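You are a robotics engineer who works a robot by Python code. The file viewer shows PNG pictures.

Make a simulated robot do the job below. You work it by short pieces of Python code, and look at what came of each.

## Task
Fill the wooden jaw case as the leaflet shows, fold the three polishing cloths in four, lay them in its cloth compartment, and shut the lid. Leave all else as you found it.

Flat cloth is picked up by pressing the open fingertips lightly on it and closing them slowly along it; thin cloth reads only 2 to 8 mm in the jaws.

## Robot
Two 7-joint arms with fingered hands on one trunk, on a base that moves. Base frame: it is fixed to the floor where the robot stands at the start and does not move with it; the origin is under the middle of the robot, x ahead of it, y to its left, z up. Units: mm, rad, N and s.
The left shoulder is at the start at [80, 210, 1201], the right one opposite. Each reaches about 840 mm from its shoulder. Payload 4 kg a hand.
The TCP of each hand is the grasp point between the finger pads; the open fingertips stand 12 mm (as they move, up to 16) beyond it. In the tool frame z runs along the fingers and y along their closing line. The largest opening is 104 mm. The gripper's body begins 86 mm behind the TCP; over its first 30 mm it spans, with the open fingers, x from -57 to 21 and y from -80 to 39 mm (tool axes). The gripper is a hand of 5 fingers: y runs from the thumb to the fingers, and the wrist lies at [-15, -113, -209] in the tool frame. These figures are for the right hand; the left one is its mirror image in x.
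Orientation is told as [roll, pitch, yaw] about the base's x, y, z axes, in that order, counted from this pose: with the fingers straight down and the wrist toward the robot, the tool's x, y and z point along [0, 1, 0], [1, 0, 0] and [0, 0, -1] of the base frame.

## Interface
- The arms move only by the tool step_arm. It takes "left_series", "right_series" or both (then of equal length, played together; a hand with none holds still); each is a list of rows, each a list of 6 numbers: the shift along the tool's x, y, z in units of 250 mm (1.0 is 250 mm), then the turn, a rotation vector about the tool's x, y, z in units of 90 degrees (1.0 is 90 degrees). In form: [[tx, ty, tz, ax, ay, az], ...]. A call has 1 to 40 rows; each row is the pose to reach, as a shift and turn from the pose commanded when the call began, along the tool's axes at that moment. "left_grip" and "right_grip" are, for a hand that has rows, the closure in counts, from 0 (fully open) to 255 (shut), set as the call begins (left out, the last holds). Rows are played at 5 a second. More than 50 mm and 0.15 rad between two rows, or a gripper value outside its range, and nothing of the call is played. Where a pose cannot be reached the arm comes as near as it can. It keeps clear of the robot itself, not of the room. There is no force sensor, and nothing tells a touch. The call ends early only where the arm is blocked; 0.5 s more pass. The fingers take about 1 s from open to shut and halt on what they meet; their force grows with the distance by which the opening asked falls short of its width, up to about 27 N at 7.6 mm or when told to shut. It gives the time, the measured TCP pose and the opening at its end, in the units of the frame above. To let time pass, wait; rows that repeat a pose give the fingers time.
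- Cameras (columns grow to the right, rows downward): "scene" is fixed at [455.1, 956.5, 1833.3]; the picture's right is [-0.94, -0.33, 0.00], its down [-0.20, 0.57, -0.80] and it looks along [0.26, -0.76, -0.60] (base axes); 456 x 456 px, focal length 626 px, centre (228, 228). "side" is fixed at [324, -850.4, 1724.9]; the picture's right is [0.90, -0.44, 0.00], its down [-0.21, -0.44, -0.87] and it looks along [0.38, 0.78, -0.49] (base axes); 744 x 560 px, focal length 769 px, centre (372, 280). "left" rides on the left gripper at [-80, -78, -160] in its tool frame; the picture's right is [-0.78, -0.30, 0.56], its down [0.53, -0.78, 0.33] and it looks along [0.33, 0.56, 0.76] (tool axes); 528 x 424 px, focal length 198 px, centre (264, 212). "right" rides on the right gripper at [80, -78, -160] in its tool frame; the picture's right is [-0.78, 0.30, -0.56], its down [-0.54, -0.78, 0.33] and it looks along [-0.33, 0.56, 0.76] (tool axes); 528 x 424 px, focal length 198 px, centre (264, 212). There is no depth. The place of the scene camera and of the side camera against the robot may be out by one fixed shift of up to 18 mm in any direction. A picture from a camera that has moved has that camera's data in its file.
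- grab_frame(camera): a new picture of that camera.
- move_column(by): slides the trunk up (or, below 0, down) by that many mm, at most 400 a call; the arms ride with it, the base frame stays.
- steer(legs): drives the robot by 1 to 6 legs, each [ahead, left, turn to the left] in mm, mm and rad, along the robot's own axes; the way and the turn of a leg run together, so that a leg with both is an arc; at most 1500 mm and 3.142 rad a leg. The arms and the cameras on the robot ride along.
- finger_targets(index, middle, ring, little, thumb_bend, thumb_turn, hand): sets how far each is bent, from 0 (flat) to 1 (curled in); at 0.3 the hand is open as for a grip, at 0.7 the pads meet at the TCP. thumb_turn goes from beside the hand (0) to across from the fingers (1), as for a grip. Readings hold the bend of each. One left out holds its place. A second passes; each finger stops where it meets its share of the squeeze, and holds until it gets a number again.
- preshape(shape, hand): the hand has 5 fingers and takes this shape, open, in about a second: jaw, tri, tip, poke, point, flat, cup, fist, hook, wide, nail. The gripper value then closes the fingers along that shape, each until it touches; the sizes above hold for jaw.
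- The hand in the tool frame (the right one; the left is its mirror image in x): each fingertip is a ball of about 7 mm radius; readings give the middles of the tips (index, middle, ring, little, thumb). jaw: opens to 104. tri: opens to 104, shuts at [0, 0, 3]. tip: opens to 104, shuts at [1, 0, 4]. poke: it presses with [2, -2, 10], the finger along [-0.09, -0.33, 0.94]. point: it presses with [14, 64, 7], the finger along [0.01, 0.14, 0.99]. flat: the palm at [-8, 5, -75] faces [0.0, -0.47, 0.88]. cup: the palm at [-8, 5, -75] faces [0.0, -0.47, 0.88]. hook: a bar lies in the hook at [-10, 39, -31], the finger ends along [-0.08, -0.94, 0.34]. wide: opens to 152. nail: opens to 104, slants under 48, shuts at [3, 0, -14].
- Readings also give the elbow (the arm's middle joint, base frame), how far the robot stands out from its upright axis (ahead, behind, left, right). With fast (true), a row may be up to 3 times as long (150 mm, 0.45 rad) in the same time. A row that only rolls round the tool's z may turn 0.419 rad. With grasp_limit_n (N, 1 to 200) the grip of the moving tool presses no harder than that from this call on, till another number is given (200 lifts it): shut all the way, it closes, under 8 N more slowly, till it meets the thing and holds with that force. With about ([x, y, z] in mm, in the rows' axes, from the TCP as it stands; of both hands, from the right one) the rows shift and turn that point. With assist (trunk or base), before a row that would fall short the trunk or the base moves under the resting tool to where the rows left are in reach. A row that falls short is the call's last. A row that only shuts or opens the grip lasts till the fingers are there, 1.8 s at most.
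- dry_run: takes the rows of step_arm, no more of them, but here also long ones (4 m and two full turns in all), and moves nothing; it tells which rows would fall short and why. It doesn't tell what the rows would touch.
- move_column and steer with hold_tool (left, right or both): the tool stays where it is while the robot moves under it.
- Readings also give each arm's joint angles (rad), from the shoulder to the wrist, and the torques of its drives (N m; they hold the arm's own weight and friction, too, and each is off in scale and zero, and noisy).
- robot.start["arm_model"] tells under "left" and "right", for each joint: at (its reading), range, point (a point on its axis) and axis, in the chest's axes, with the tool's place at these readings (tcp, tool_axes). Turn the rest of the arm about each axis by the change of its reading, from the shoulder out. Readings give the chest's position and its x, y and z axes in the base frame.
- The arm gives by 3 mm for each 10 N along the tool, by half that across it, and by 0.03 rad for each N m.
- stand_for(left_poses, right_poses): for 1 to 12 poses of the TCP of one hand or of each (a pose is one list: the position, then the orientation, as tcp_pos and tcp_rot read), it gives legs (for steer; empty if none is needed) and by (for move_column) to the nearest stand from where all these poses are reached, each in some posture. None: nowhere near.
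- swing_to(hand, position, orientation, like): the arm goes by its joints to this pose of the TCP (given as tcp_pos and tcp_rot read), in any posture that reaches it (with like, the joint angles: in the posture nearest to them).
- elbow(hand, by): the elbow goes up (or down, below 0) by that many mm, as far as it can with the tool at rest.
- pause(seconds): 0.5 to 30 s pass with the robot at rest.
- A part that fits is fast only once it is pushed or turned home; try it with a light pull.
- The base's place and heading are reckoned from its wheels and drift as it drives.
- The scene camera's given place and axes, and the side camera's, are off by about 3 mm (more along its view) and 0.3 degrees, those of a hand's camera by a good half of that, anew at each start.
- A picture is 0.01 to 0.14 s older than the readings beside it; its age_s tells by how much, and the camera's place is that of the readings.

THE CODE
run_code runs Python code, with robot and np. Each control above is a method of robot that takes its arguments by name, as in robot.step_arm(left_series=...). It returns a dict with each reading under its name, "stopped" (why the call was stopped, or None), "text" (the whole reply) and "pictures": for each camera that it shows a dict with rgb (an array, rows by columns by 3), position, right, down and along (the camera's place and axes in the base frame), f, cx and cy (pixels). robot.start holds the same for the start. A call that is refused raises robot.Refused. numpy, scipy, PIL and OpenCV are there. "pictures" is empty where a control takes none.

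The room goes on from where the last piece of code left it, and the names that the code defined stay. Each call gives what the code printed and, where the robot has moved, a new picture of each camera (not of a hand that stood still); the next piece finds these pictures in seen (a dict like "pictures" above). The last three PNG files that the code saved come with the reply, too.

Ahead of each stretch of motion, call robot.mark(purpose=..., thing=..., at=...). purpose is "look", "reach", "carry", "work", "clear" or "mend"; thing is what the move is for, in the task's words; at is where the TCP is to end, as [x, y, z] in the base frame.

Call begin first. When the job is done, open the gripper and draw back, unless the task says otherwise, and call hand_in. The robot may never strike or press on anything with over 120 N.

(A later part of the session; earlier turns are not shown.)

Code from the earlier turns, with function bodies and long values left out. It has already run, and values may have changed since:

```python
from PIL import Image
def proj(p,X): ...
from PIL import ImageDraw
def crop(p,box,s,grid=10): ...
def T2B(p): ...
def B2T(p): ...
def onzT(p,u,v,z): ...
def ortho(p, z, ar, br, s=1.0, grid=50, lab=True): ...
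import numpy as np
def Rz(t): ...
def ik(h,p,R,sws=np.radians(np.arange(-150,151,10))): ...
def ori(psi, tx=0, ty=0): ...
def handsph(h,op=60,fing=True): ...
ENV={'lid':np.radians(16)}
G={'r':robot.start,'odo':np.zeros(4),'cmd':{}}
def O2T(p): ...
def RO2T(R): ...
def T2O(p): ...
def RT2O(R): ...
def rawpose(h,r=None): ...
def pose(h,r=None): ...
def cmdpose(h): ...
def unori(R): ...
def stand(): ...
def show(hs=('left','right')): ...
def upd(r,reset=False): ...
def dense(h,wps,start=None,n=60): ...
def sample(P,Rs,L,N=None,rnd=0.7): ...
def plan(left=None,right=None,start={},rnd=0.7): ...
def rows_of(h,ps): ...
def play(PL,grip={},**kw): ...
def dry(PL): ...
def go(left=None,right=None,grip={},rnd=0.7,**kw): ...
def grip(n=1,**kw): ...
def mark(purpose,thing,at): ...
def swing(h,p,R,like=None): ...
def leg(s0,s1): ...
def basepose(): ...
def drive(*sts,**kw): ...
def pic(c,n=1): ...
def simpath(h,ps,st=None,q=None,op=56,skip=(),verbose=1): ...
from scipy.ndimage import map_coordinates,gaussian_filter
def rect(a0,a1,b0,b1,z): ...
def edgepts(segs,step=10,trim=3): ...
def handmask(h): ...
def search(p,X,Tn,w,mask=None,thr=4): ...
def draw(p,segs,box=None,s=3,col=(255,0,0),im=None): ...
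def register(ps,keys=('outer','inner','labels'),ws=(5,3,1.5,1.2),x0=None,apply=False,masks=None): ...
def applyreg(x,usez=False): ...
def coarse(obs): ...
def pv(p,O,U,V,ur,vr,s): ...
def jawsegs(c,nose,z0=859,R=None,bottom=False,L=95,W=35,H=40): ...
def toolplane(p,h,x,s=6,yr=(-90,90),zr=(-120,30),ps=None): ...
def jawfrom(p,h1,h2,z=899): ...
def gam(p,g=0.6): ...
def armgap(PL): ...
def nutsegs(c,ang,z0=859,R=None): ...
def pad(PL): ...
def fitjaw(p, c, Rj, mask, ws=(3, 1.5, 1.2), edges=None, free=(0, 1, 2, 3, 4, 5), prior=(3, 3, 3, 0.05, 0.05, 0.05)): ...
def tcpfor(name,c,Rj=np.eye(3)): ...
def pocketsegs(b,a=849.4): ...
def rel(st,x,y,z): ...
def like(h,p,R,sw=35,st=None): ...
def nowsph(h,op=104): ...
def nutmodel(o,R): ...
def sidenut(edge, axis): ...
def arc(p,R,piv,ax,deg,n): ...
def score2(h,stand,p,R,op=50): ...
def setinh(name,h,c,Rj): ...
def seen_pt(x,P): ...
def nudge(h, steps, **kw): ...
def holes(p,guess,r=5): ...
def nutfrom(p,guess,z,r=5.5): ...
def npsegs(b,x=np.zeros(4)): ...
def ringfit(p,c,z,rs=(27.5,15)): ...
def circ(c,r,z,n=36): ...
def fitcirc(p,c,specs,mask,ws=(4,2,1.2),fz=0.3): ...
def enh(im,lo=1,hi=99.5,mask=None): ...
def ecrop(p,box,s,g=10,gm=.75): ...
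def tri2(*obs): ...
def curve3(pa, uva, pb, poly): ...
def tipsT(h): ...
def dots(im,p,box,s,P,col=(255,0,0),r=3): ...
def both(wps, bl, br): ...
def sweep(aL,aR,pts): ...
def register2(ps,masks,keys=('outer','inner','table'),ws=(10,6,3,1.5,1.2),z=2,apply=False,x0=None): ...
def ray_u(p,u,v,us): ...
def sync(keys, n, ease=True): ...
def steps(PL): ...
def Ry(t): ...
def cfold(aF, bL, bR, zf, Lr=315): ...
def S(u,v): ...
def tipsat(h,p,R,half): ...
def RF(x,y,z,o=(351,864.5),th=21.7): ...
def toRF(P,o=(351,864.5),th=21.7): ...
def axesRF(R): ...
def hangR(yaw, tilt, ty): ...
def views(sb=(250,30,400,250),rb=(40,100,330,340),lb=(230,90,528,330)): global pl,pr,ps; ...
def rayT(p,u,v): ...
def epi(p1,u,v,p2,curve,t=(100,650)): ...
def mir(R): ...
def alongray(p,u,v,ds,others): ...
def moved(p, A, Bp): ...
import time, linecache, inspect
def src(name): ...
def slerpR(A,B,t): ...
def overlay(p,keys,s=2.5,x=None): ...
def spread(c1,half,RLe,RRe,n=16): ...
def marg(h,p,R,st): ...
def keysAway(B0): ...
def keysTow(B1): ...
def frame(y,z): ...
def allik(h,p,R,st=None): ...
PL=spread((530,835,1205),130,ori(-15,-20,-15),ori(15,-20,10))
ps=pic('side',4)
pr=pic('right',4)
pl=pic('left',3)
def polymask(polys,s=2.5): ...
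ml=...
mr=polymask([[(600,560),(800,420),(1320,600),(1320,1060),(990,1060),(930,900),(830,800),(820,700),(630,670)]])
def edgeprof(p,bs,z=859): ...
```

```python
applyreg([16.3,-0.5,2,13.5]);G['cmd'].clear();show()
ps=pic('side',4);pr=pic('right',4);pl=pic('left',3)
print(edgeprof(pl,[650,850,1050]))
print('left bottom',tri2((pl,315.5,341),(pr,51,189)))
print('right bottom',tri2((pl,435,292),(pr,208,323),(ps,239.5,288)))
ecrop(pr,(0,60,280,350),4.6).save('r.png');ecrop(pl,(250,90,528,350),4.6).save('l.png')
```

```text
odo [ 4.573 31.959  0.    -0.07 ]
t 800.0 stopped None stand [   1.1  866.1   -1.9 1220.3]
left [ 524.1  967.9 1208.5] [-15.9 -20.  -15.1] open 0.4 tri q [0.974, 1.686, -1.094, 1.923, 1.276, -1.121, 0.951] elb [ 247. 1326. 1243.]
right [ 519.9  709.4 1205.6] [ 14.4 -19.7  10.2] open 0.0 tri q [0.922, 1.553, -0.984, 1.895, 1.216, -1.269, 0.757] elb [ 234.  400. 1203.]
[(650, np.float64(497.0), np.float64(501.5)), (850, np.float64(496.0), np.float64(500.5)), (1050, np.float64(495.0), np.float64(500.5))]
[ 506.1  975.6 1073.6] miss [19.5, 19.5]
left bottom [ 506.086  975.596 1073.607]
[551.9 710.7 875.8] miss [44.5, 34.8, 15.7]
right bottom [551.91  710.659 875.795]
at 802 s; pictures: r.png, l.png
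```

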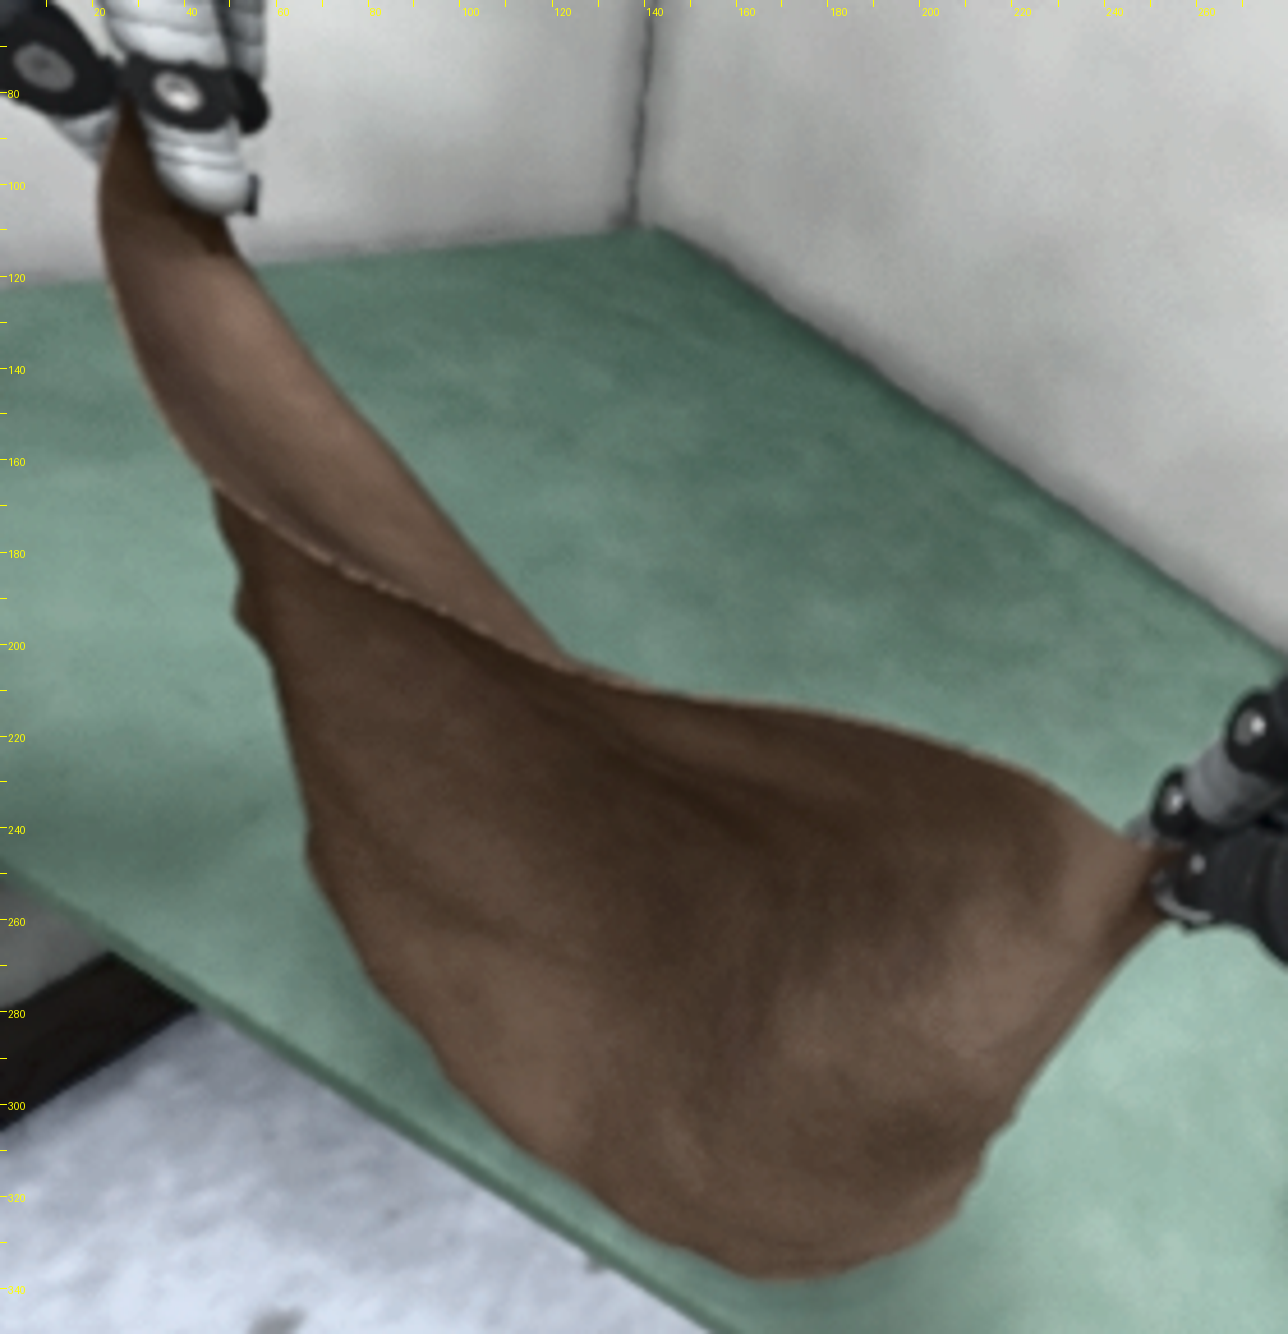

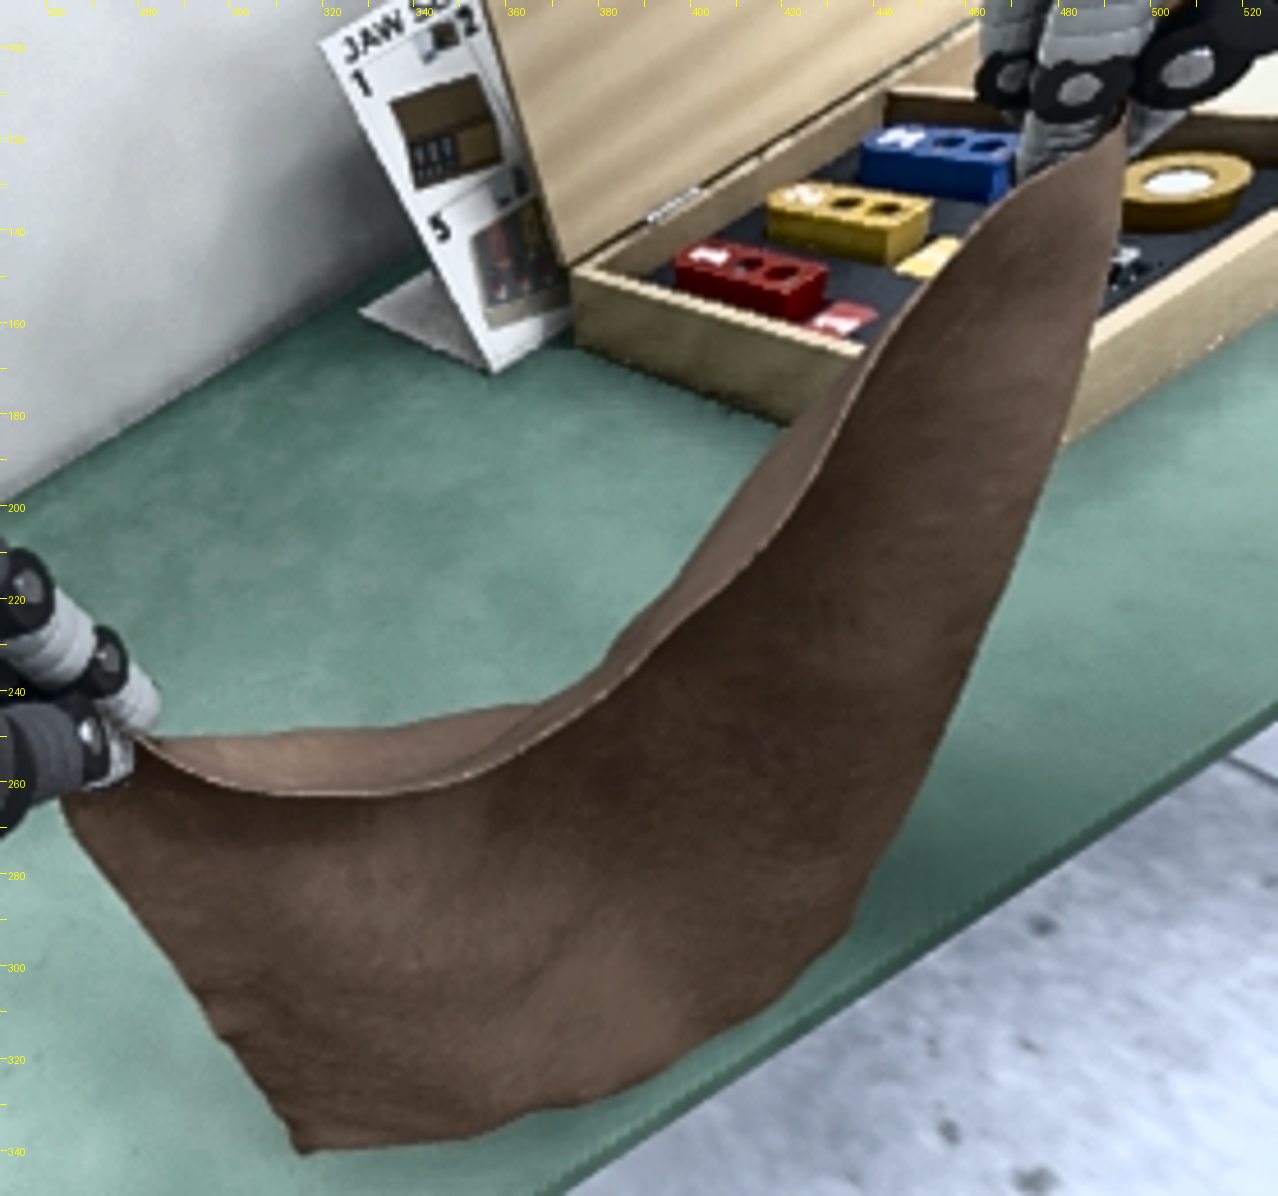

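```python
print(src('epi'))
cr_=[(26,80),(22,100),(23,120),(30,142),(45,165),(62,178),(85,189),(105,197),(123,205),(145,211),(170,214),(195,219),(220,226),(235,236),(248,245)]
cl_=[(278,250),(290,257),(305,262),(320,263),(335,262),(350,259),(365,252),(380,242),(395,227),(410,213),(422,200),(432,180),(442,162),(455,143),(470,129),(485,123),(494,113)]
def match(p1,u,v,p2,curve):
    c=np.array(curve,float);t=np.linspace(0,len(c)-1,400);cc=np.c_[np.interp(t,np.arange(len(c)),c[:,0]),np.interp(t,np.arange(len(c)),c[:,1])]
    def ray_(p,u,v):
        d=np.array(p['along'])+np.array(p['right'])*(u-p['cx'])/p['f']+np.array(p['down'])*(v-p['cy'])/p['f'];return np.array(p['position']),d/np.linalg.norm(d)
    o1,d1=ray_(p1,u,v);res=[]
    for uu,vv in cc:
        o2,d2=ray_(p2,uu,vv);n=np.cross(d1,d2);s=np.linalg.lstsq(np.c_[d1,-d2],o2-o1,rcond=None)[0];res.append(((o2-o1)@n/np.linalg.norm(n),B2T((o1+d1*s[0]+o2+d2*s[1])/2)))
    e=np.array([r[0] for r in res]);ix=np.where(e[:-1]*e[1:]<0)[0]
    return [res[i][1].round(0) for i in ix] or ('min',np.abs(e).min().round(1),res[np.argmin(np.abs(e))][1].round(0))
for u,v in cl_:print((u,v),match(pl,u,v,pr,cr_))
print('left bottom',tri2((pl,315.5,341),(pr,66,245)))
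print('right bottom',tri2((pr,208,323),(ps,239.5,288)))
print(match(pl,435,292,pr,[(130,322),(150,333),(170,338),(190,335),(208,323),(215,308)]))
```

```text
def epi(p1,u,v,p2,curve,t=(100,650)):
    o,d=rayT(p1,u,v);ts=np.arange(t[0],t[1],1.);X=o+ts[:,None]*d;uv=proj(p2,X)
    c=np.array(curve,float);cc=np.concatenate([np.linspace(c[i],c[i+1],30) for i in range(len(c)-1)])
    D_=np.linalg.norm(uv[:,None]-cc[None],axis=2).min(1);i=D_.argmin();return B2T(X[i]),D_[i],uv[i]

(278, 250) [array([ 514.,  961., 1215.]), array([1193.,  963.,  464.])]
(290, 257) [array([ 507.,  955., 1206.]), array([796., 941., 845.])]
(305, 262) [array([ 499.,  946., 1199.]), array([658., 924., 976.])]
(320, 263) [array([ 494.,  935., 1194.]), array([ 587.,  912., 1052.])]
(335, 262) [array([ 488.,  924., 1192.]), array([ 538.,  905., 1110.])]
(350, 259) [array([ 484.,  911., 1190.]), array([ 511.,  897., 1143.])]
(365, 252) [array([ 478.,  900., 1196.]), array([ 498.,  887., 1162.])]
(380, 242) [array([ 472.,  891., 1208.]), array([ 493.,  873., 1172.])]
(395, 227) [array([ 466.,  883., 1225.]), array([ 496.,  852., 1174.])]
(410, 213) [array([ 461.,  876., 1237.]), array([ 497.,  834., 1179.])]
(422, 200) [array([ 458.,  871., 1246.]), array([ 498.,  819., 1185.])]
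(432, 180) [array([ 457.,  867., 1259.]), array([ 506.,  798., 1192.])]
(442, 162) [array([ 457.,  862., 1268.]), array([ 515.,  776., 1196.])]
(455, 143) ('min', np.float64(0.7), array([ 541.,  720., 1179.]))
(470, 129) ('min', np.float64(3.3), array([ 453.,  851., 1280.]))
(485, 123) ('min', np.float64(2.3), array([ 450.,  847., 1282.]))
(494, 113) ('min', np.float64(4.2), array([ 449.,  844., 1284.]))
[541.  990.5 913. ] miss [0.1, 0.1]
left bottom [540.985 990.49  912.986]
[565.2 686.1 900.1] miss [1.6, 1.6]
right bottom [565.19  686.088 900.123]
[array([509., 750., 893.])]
at 802 s; pictures: none, as the robot has not moved
```

```python
cl,cr=cmdpose('left'),cmdpose('right')
bc=838;hf=141
KK=[(472,1192,-12,139),(442,1160,-7,141),(446,1112,-8,141),(510,1092,-10,141),(595,1066,-10,141),(675,1008,-8,141),(730,942,-4,141),(757,900,0,141)]
def both(KK,psi=15,ty=(-18,12)):
    return {'left':[((a,bc+h_,z),ori(-psi,tx,ty[0])) for a,z,tx,h_ in KK],'right':[((a,bc-h_,z),ori(psi,tx,ty[1])) for a,z,tx,h_ in KK]}
K=both(KK)
PL=sync({'left':[cl]+K['left'],'right':[cr]+K['right']},34)
steps(PL)
for h in PL:simpath(h,PL[h],op=0)
print([ (int(p[0]),int(p[2]),int(np.hypot(p[0]-500,p[2]-859))) for p,R in PL['left']])
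dry(PL)
```

```text
left max mm 27.9 max rad 0.029
right max mm 27.9 max rad 0.028
left rows 34 clear (27.4, 'table', 3, 33) margin (0.16, 4, 33) end sw 78 [ 0.15  1.34 -1.38  0.2   1.85 -0.82 -0.32]
unreachable at 33 [757. 697. 900.]
[(516, 1206, 348), (508, 1204, 345), (499, 1202, 343), (489, 1199, 340), (480, 1195, 337), (470, 1191, 333), (461, 1185, 329), (453, 1178, 323), (447, 1170, 315), (441, 1159, 306), (438, 1146, 293), (437, 1131, 279), (441, 1118, 266), (450, 1107, 253), (466, 1100, 244), (486, 1096, 237), (510, 1092, 233), (534, 1086, 230), (559, 1080, 228), (584, 1070, 228), (608, 1058, 227), (632, 1043, 227), (654, 1026, 227), (674, 1008, 229), (691, 990, 232), (706, 973, 235), (718, 957, 239), (728, 943, 243), (736, 932, 247), (742, 923, 250), (747, 916, 253), (751, 909, 256), (754, 904, 258), (757, 900, 260)]
['right hand would fall short: row 34 (row 34: joint 4 at its end (1 is at the shoulder); short by 4.0 mm and 0.0 rad; the last pose is in reach with the trunk moved by -50.0 mm; with assist the robot looks for a place from which the rows are in reach)']
at 802 s; pictures: scene, side
```

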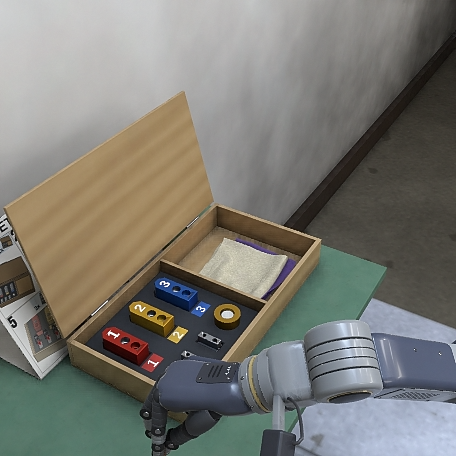

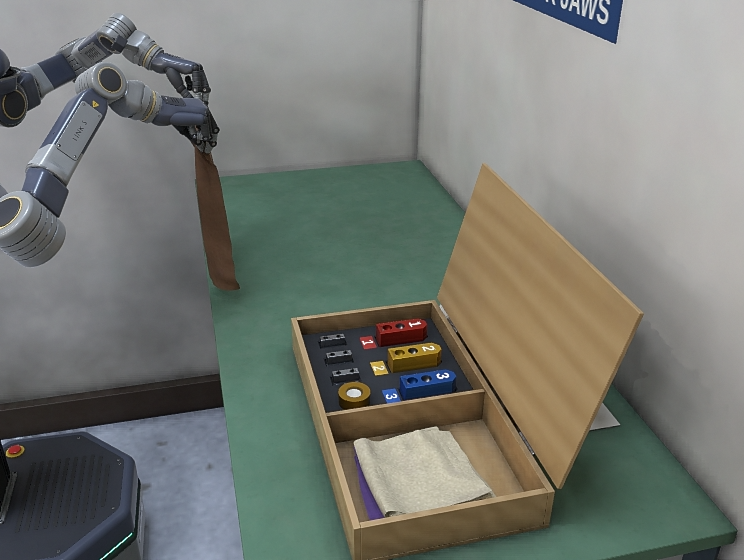

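```python
KK=[(470,1194,-12,139),(440,1162,-7,141),(446,1112,-8,141),(510,1092,-10,141),(595,1066,-12,141),(672,1008,-13,141),(722,945,-13,141),(745,905,-13,141)]
K=both(KK)
PL=sync({'left':[cl]+K['left'],'right':[cr]+K['right']},32)
steps(PL)
for h in PL:assert simpath(h,PL[h],op=0) is not None
mark('work','brown polishing cloth, lay it out for the first fold',(745,697,905))
play(PL);show();time.sleep(2)
ps=pic('side',4);pr=pic('right',4);pl=pic('left',3)
ecrop(ps,(190,190,370,330),7).save('s.png');ortho(pl,862,(420,800),(640,1040),3).save('l.png');ortho(pr,862,(420,800),(640,1040),3).save('r.png')
```

```text
left max mm 29.1 max rad 0.031
right max mm 29.1 max rad 0.03
left rows 32 clear (34.0, 'table', 3, 31) margin (0.41, 4, 11) end sw 78 [ 0.45  1.23 -1.48  0.75  1.56 -0.5   0.05]
right rows 32 clear (34.6, 'table', 6, 31) margin (0.46, 4, 11) end sw 69 [ 0.39  1.2  -1.31  0.67  1.44 -0.58 -0.11]
left joints allow a turn about the tool's z of: [0.0, 0.0] | right joints allow a turn about the tool's z of: [0.0, 0.0]
t 808.9 stopped None stand [   2.6  866.7   -1.9 1221.4]
left [745.9 981.5 902.9] [-14.9 -12.9 -17.8] open 0.4 tri q [0.445, 1.178, -1.34, 0.752, 1.417, -0.546, 0.042] elb [ 330. 1200. 1102.]
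right [745.9 696.5 906.8] [ 15.  -13.2  11.6] open 0.0 tri q [0.382, 1.161, -1.18, 0.686, 1.311, -0.618, -0.117] elb [ 314.  524. 1093.]
at 809 s; pictures: scene, right, left, side, s.png, l.png, r.png
```

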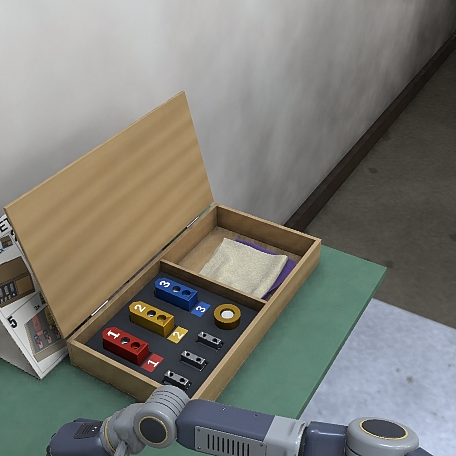

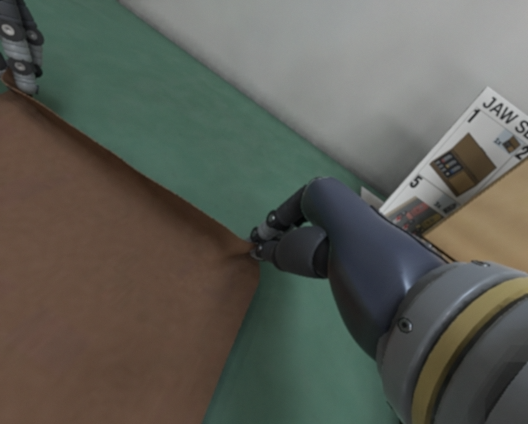

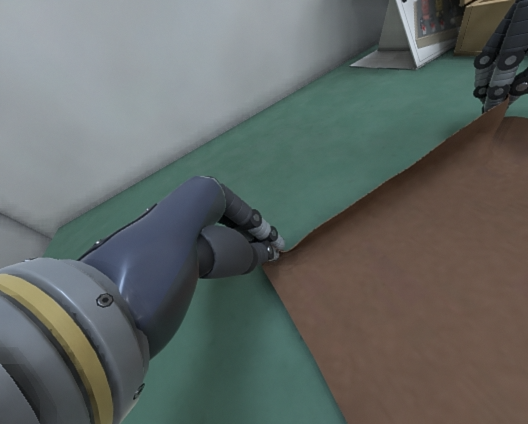

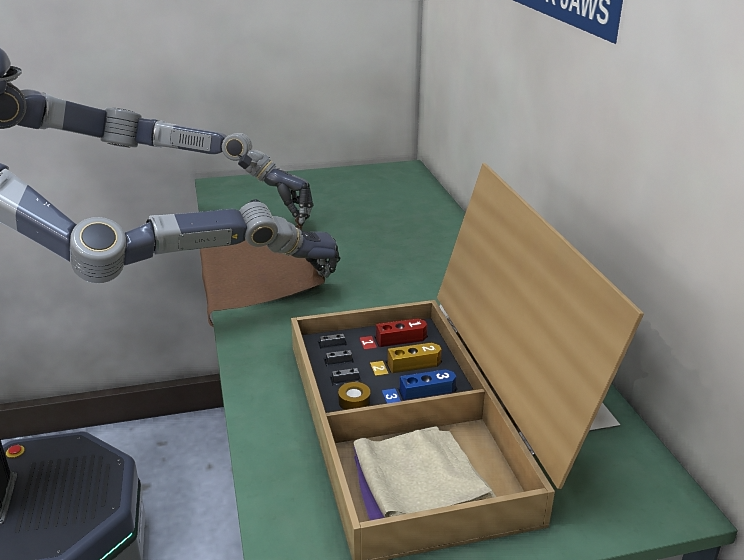

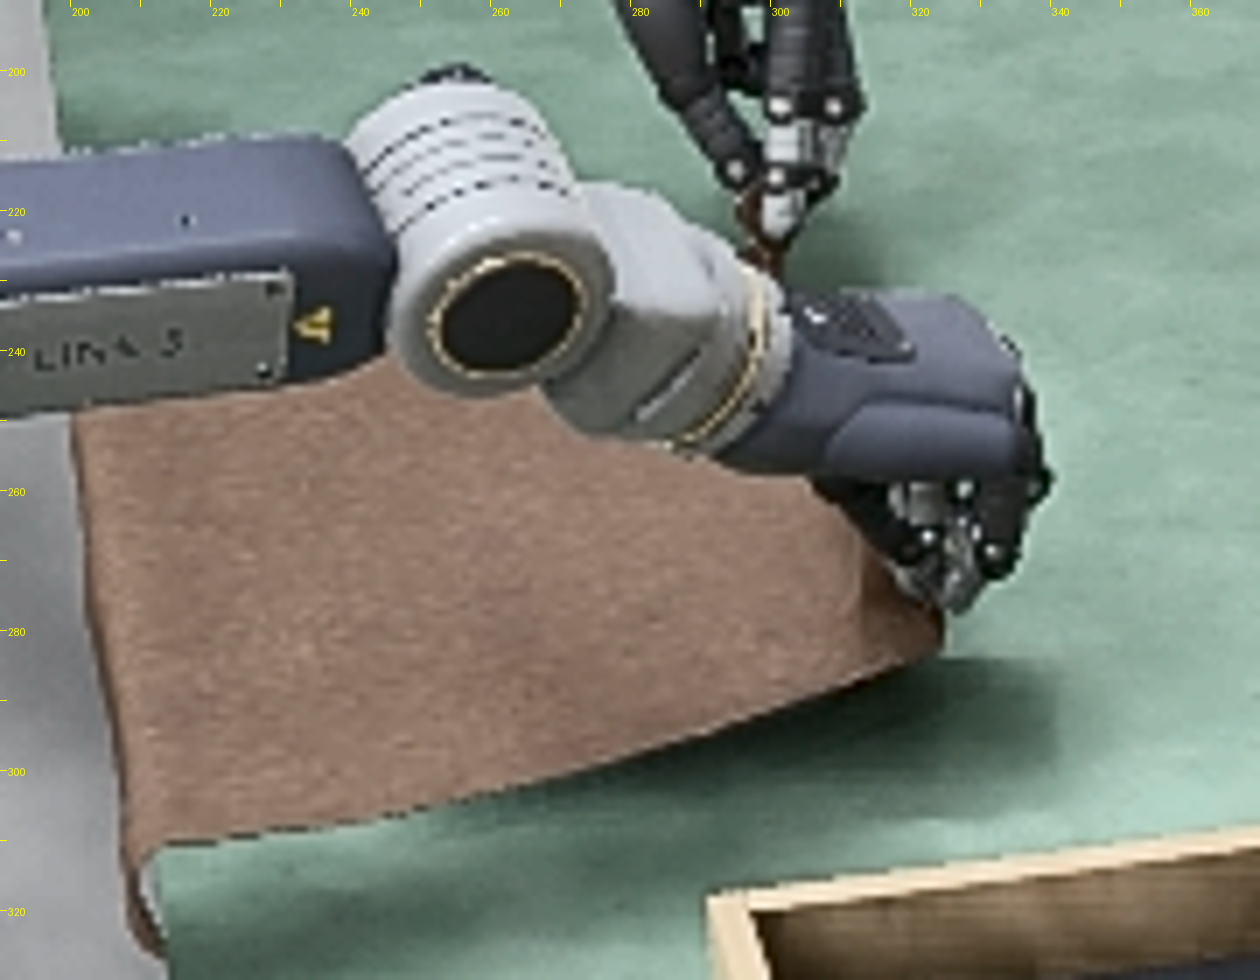

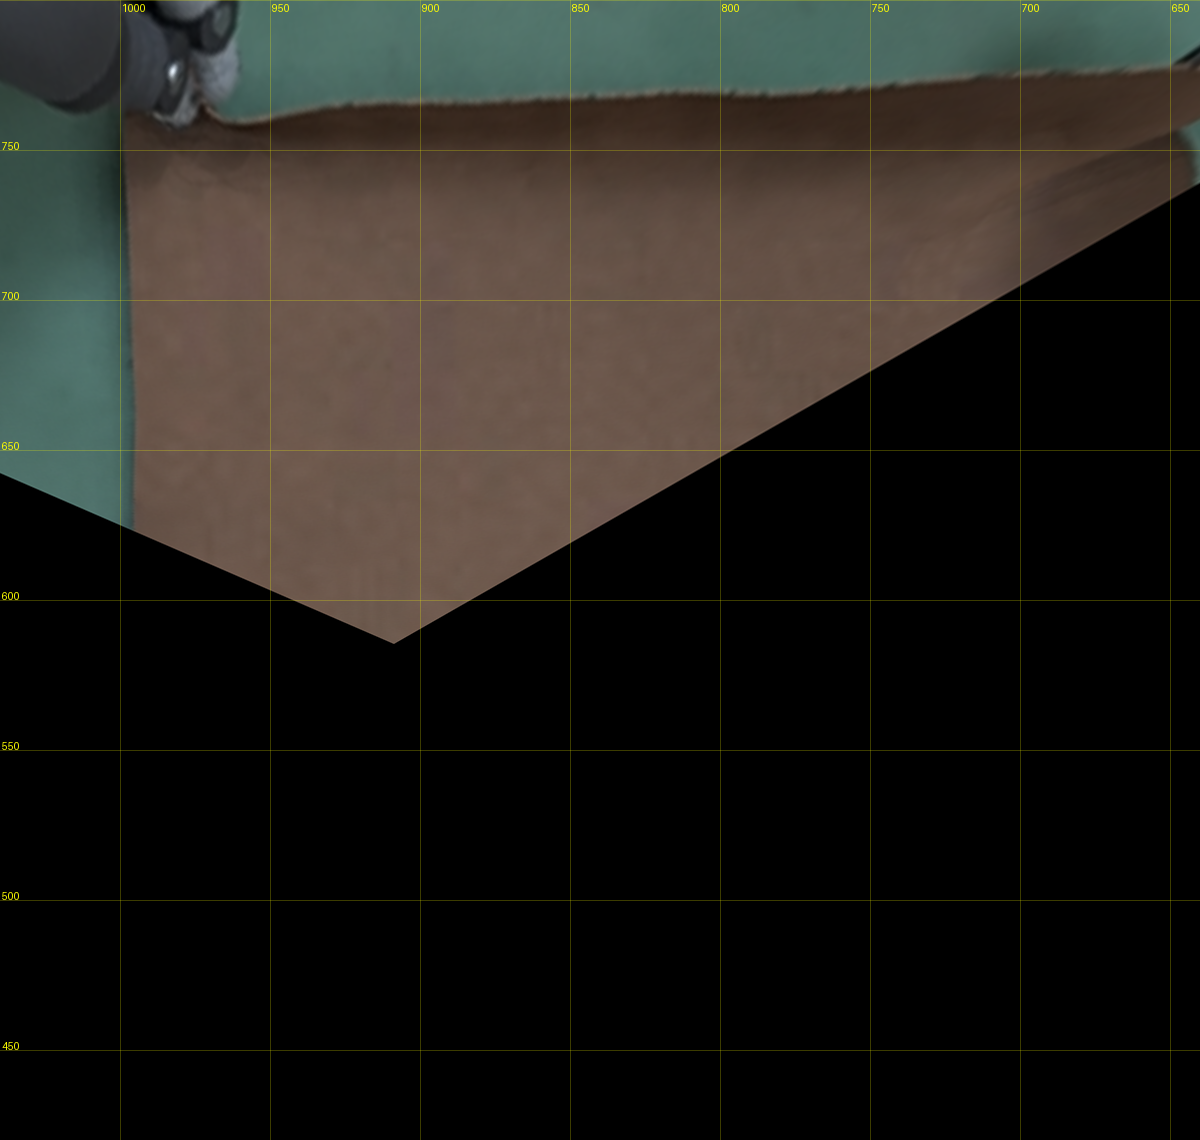

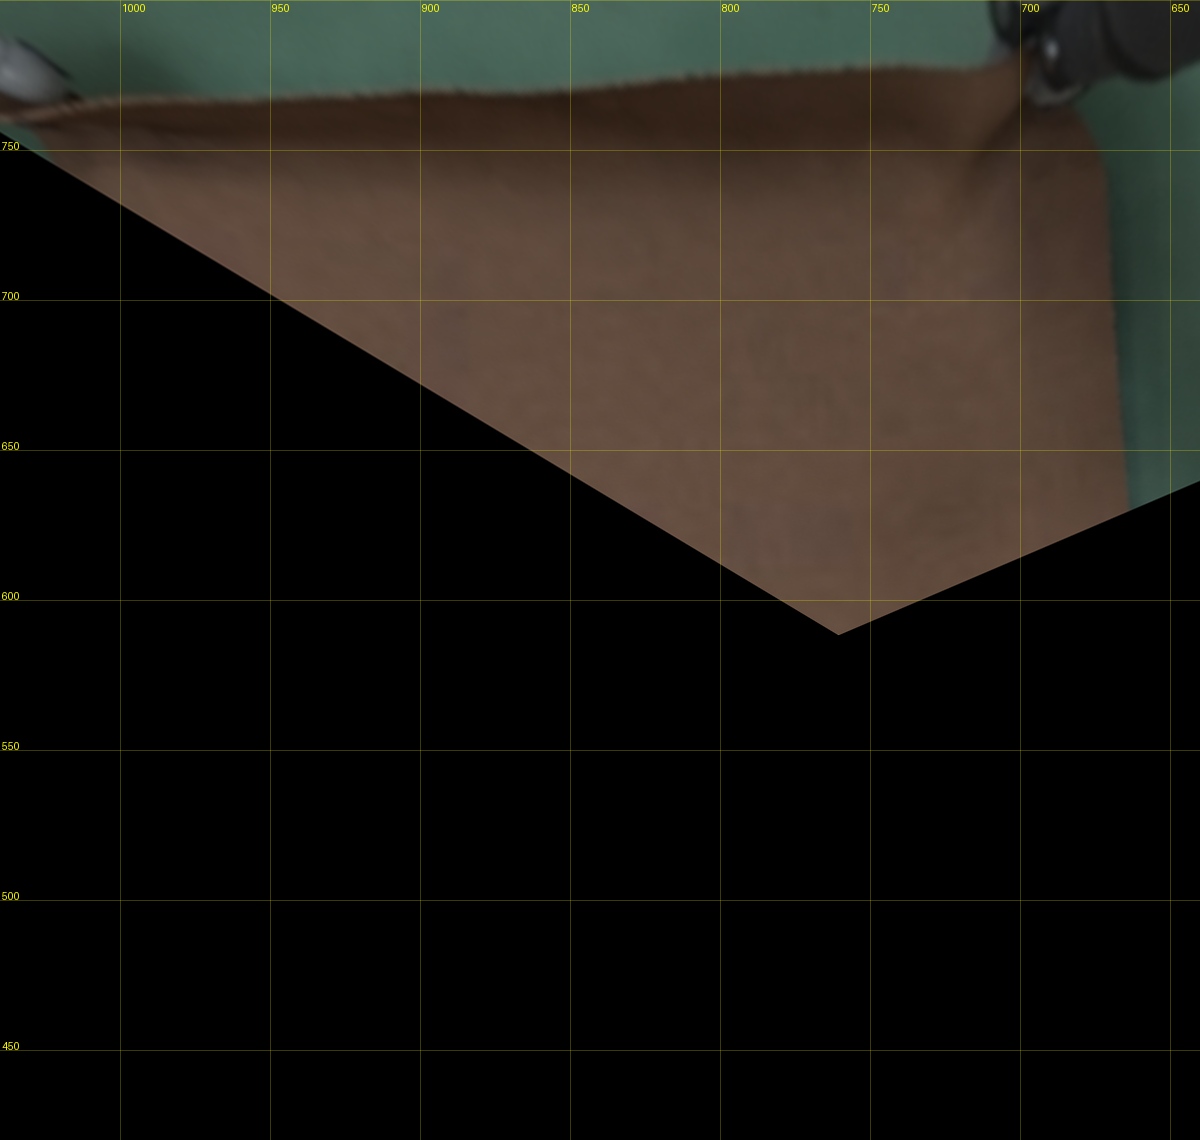

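```python
def onb(p,u,v,b):
    o,d=rayT(p,u,v);o=B2T(o);d=B2T(T2B(o)+d)-o
    return o+d*(b-o[1])/d[1]
print(src('rayT'))
print([onzT(ps,u,v,861).round(0) for u,v in[(213.5,310.5),(230,308.5),(250,305)]])
for u,v in[(213.5,310.5),(211,312.5),(209.7,316),(210,320),(213,326),(207.3,312),(208,321)]:print((u,v),onb(ps,u,v,657).round(0))
crop(gam(ps,.7),(190,240,240,340),12,5).save('s.png')
```

```text
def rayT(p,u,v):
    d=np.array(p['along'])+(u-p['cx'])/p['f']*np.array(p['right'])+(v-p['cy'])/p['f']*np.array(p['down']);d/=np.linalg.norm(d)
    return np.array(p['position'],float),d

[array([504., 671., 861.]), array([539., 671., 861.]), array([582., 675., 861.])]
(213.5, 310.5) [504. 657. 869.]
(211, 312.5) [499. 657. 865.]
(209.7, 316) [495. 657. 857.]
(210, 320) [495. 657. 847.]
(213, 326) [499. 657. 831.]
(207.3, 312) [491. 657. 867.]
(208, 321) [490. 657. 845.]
at 809 s; pictures: s.png
```

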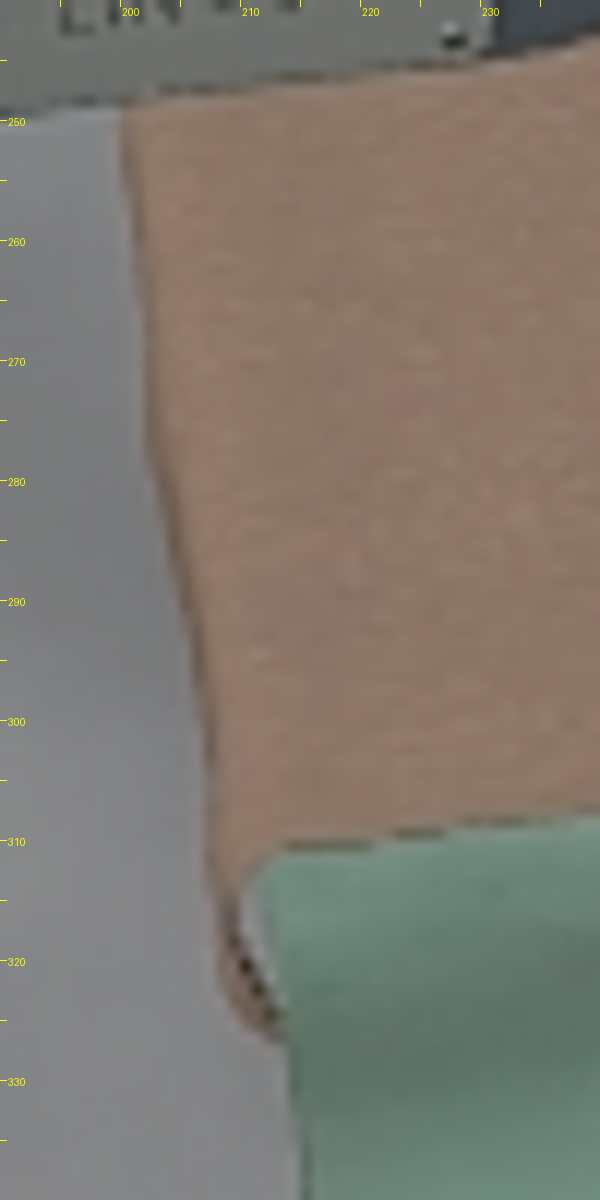

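```python
print(ENV['table']);print(src('handsph'));print(src('envd'))
print(handsph('left',30).round(0))
for yaw in(10,25,40):
  for tilt in(0,20,40):
    z=np.array([np.sin(np.radians(yaw)),-np.cos(np.radians(yaw)),0]);y0=np.array([np.cos(np.radians(yaw)),np.sin(np.radians(yaw)),0]);y=y0*np.cos(np.radians(tilt))+np.array([0,0,-1])*np.sin(np.radians(tilt))
    print('yaw',yaw,'tilt',tilt)
    st=stand();Rs=Rz(np.radians(st[2]));o=np.array([st[0],st[1],st[3]]);so=ik('left',Rs.T@(np.array([488,980,835.])-o),Rs.T@frame(y,z),np.radians(np.arange(0,121,20)))
    for m,sw,q in so:
        if q[4]>-.3 and q[5]<0 and q[1]>0 and q[2]<=0:print('    ',round(np.degrees(sw)),round(m,2),q.round(2))
```

```text
Traceback (most recent call last):
  File "code337", line 1, in <module>
    print(ENV['table']);print(src('handsph'));print(src('envd'))
          ~~~^^^^^^^^^
KeyError: 'table'
at 809 s; pictures: none, as the robot has not moved
```

```python
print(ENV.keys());print(src('handsph'));print(src('envd'))
print(handsph('left',30).round(0))
for yaw in(10,25,40):
  for tilt in(0,20,40):
    z=np.array([np.sin(np.radians(yaw)),-np.cos(np.radians(yaw)),0]);y0=np.array([np.cos(np.radians(yaw)),np.sin(np.radians(yaw)),0]);y=y0*np.cos(np.radians(tilt))+np.array([0,0,-1])*np.sin(np.radians(tilt))
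    print('yaw',yaw,'tilt',tilt)
    st=stand();Rs=Rz(np.radians(st[2]));o=np.array([st[0],st[1],st[3]]);so=ik('left',Rs.T@(np.array([488,980,835.])-o),Rs.T@frame(y,z),np.radians(np.arange(0,121,20)))
    for m,sw,q in so:
        if q[4]>-.3 and q[5]<0 and q[1]>0 and q[2]<=0:print('    ',round(np.degrees(sw)),round(m,2),q.round(2))
```

```text
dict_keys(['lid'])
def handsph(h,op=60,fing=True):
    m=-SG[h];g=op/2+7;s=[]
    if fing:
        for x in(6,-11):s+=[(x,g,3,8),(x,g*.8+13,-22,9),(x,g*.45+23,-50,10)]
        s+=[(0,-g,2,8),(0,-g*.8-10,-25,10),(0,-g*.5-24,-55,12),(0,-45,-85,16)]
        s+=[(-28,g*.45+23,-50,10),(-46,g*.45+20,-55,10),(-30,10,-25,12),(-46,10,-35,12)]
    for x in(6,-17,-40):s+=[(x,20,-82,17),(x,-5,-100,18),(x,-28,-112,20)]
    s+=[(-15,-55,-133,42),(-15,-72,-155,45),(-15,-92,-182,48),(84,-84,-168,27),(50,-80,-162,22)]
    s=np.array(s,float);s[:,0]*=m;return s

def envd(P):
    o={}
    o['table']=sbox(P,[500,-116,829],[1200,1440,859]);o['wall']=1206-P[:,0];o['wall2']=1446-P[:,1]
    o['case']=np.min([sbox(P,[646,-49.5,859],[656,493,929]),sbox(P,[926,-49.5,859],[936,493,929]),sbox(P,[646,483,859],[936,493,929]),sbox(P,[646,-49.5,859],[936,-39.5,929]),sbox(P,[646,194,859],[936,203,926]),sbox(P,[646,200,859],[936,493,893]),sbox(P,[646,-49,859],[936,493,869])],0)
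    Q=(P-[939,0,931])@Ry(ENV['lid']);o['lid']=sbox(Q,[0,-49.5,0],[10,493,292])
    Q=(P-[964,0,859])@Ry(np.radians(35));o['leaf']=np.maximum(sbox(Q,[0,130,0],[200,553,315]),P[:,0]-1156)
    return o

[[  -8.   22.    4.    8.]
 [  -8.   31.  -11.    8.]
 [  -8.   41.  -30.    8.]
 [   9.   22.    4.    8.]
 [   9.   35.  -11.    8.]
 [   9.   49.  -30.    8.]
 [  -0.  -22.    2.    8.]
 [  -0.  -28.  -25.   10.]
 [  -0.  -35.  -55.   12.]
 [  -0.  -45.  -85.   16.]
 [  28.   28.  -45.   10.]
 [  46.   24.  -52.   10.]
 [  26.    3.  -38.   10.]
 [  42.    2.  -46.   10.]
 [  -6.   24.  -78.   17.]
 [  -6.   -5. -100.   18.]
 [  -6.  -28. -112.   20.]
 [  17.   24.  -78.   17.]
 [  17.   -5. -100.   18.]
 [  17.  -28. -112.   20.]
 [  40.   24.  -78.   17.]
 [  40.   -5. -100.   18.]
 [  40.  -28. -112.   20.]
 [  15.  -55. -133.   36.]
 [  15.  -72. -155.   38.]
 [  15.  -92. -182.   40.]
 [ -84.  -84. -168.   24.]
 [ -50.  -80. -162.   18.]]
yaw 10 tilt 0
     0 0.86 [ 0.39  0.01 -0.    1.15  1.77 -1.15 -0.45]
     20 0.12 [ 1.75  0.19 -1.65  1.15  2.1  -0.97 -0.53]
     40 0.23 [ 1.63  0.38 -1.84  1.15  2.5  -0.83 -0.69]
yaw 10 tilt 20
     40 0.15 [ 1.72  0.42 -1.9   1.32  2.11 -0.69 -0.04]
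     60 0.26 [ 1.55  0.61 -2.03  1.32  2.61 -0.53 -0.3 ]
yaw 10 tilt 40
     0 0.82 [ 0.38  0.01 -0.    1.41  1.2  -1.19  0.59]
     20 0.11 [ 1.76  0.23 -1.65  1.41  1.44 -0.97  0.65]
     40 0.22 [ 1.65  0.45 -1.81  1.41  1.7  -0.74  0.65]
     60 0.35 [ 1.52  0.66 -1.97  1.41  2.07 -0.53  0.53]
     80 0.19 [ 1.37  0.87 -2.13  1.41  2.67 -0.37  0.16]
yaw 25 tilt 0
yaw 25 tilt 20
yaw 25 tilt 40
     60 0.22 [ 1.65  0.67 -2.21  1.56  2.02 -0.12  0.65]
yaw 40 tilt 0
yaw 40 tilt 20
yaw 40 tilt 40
at 809 s; pictures: none, as the robot has not moved
```

```python
cl,cr=cmdpose('left'),cmdpose('right')
K=both([(763,900,-15,141)])
PL=sync({'left':[cl]+K['left'],'right':[cr]+K['right']},4)
for h in PL:assert simpath(h,PL[h],op=0) is not None
mark('work','brown polishing cloth, lay it out for the first fold',(763,697,900))
play(PL);show();time.sleep(1.5)
ps=pic('side',4);pr=pic('right',4);pl=pic('left',3)
crop(gam(ps,.7),(190,240,250,340),12,5).save('s.png')
```

```text
left rows 4 clear (29.2, 'table', 3, 3) margin (0.61, 4, 3) end sw 69 [ 0.38  1.18 -1.31  0.64  1.51 -0.5  -0.07]
right rows 4 clear (29.3, 'table', 6, 3) margin (0.52, 4, 3) end sw 60 [ 0.32  1.16 -1.14  0.55  1.41 -0.57 -0.25]
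left joints allow a turn about the tool's z of: [0.0, 0.0] | right joints allow a turn about the tool's z of: [0.0, 0.0]
t 810.4 stopped None stand [   2.8  866.8   -1.9 1221.4]
left [764.9 980.7 899.7] [-15.  -14.9 -17.8] open 0.4 tri q [0.377, 1.171, -1.269, 0.627, 1.492, -0.518, -0.101] elb [ 338. 1184. 1101.]
right [766.3 695.3 901.1] [ 15.  -14.9  11.8] open 0.0 tri q [0.3, 1.169, -1.107, 0.531, 1.396, -0.576, -0.271] elb [ 323.  547. 1095.]
at 812 s; pictures: scene, right, left, side, s.png
```

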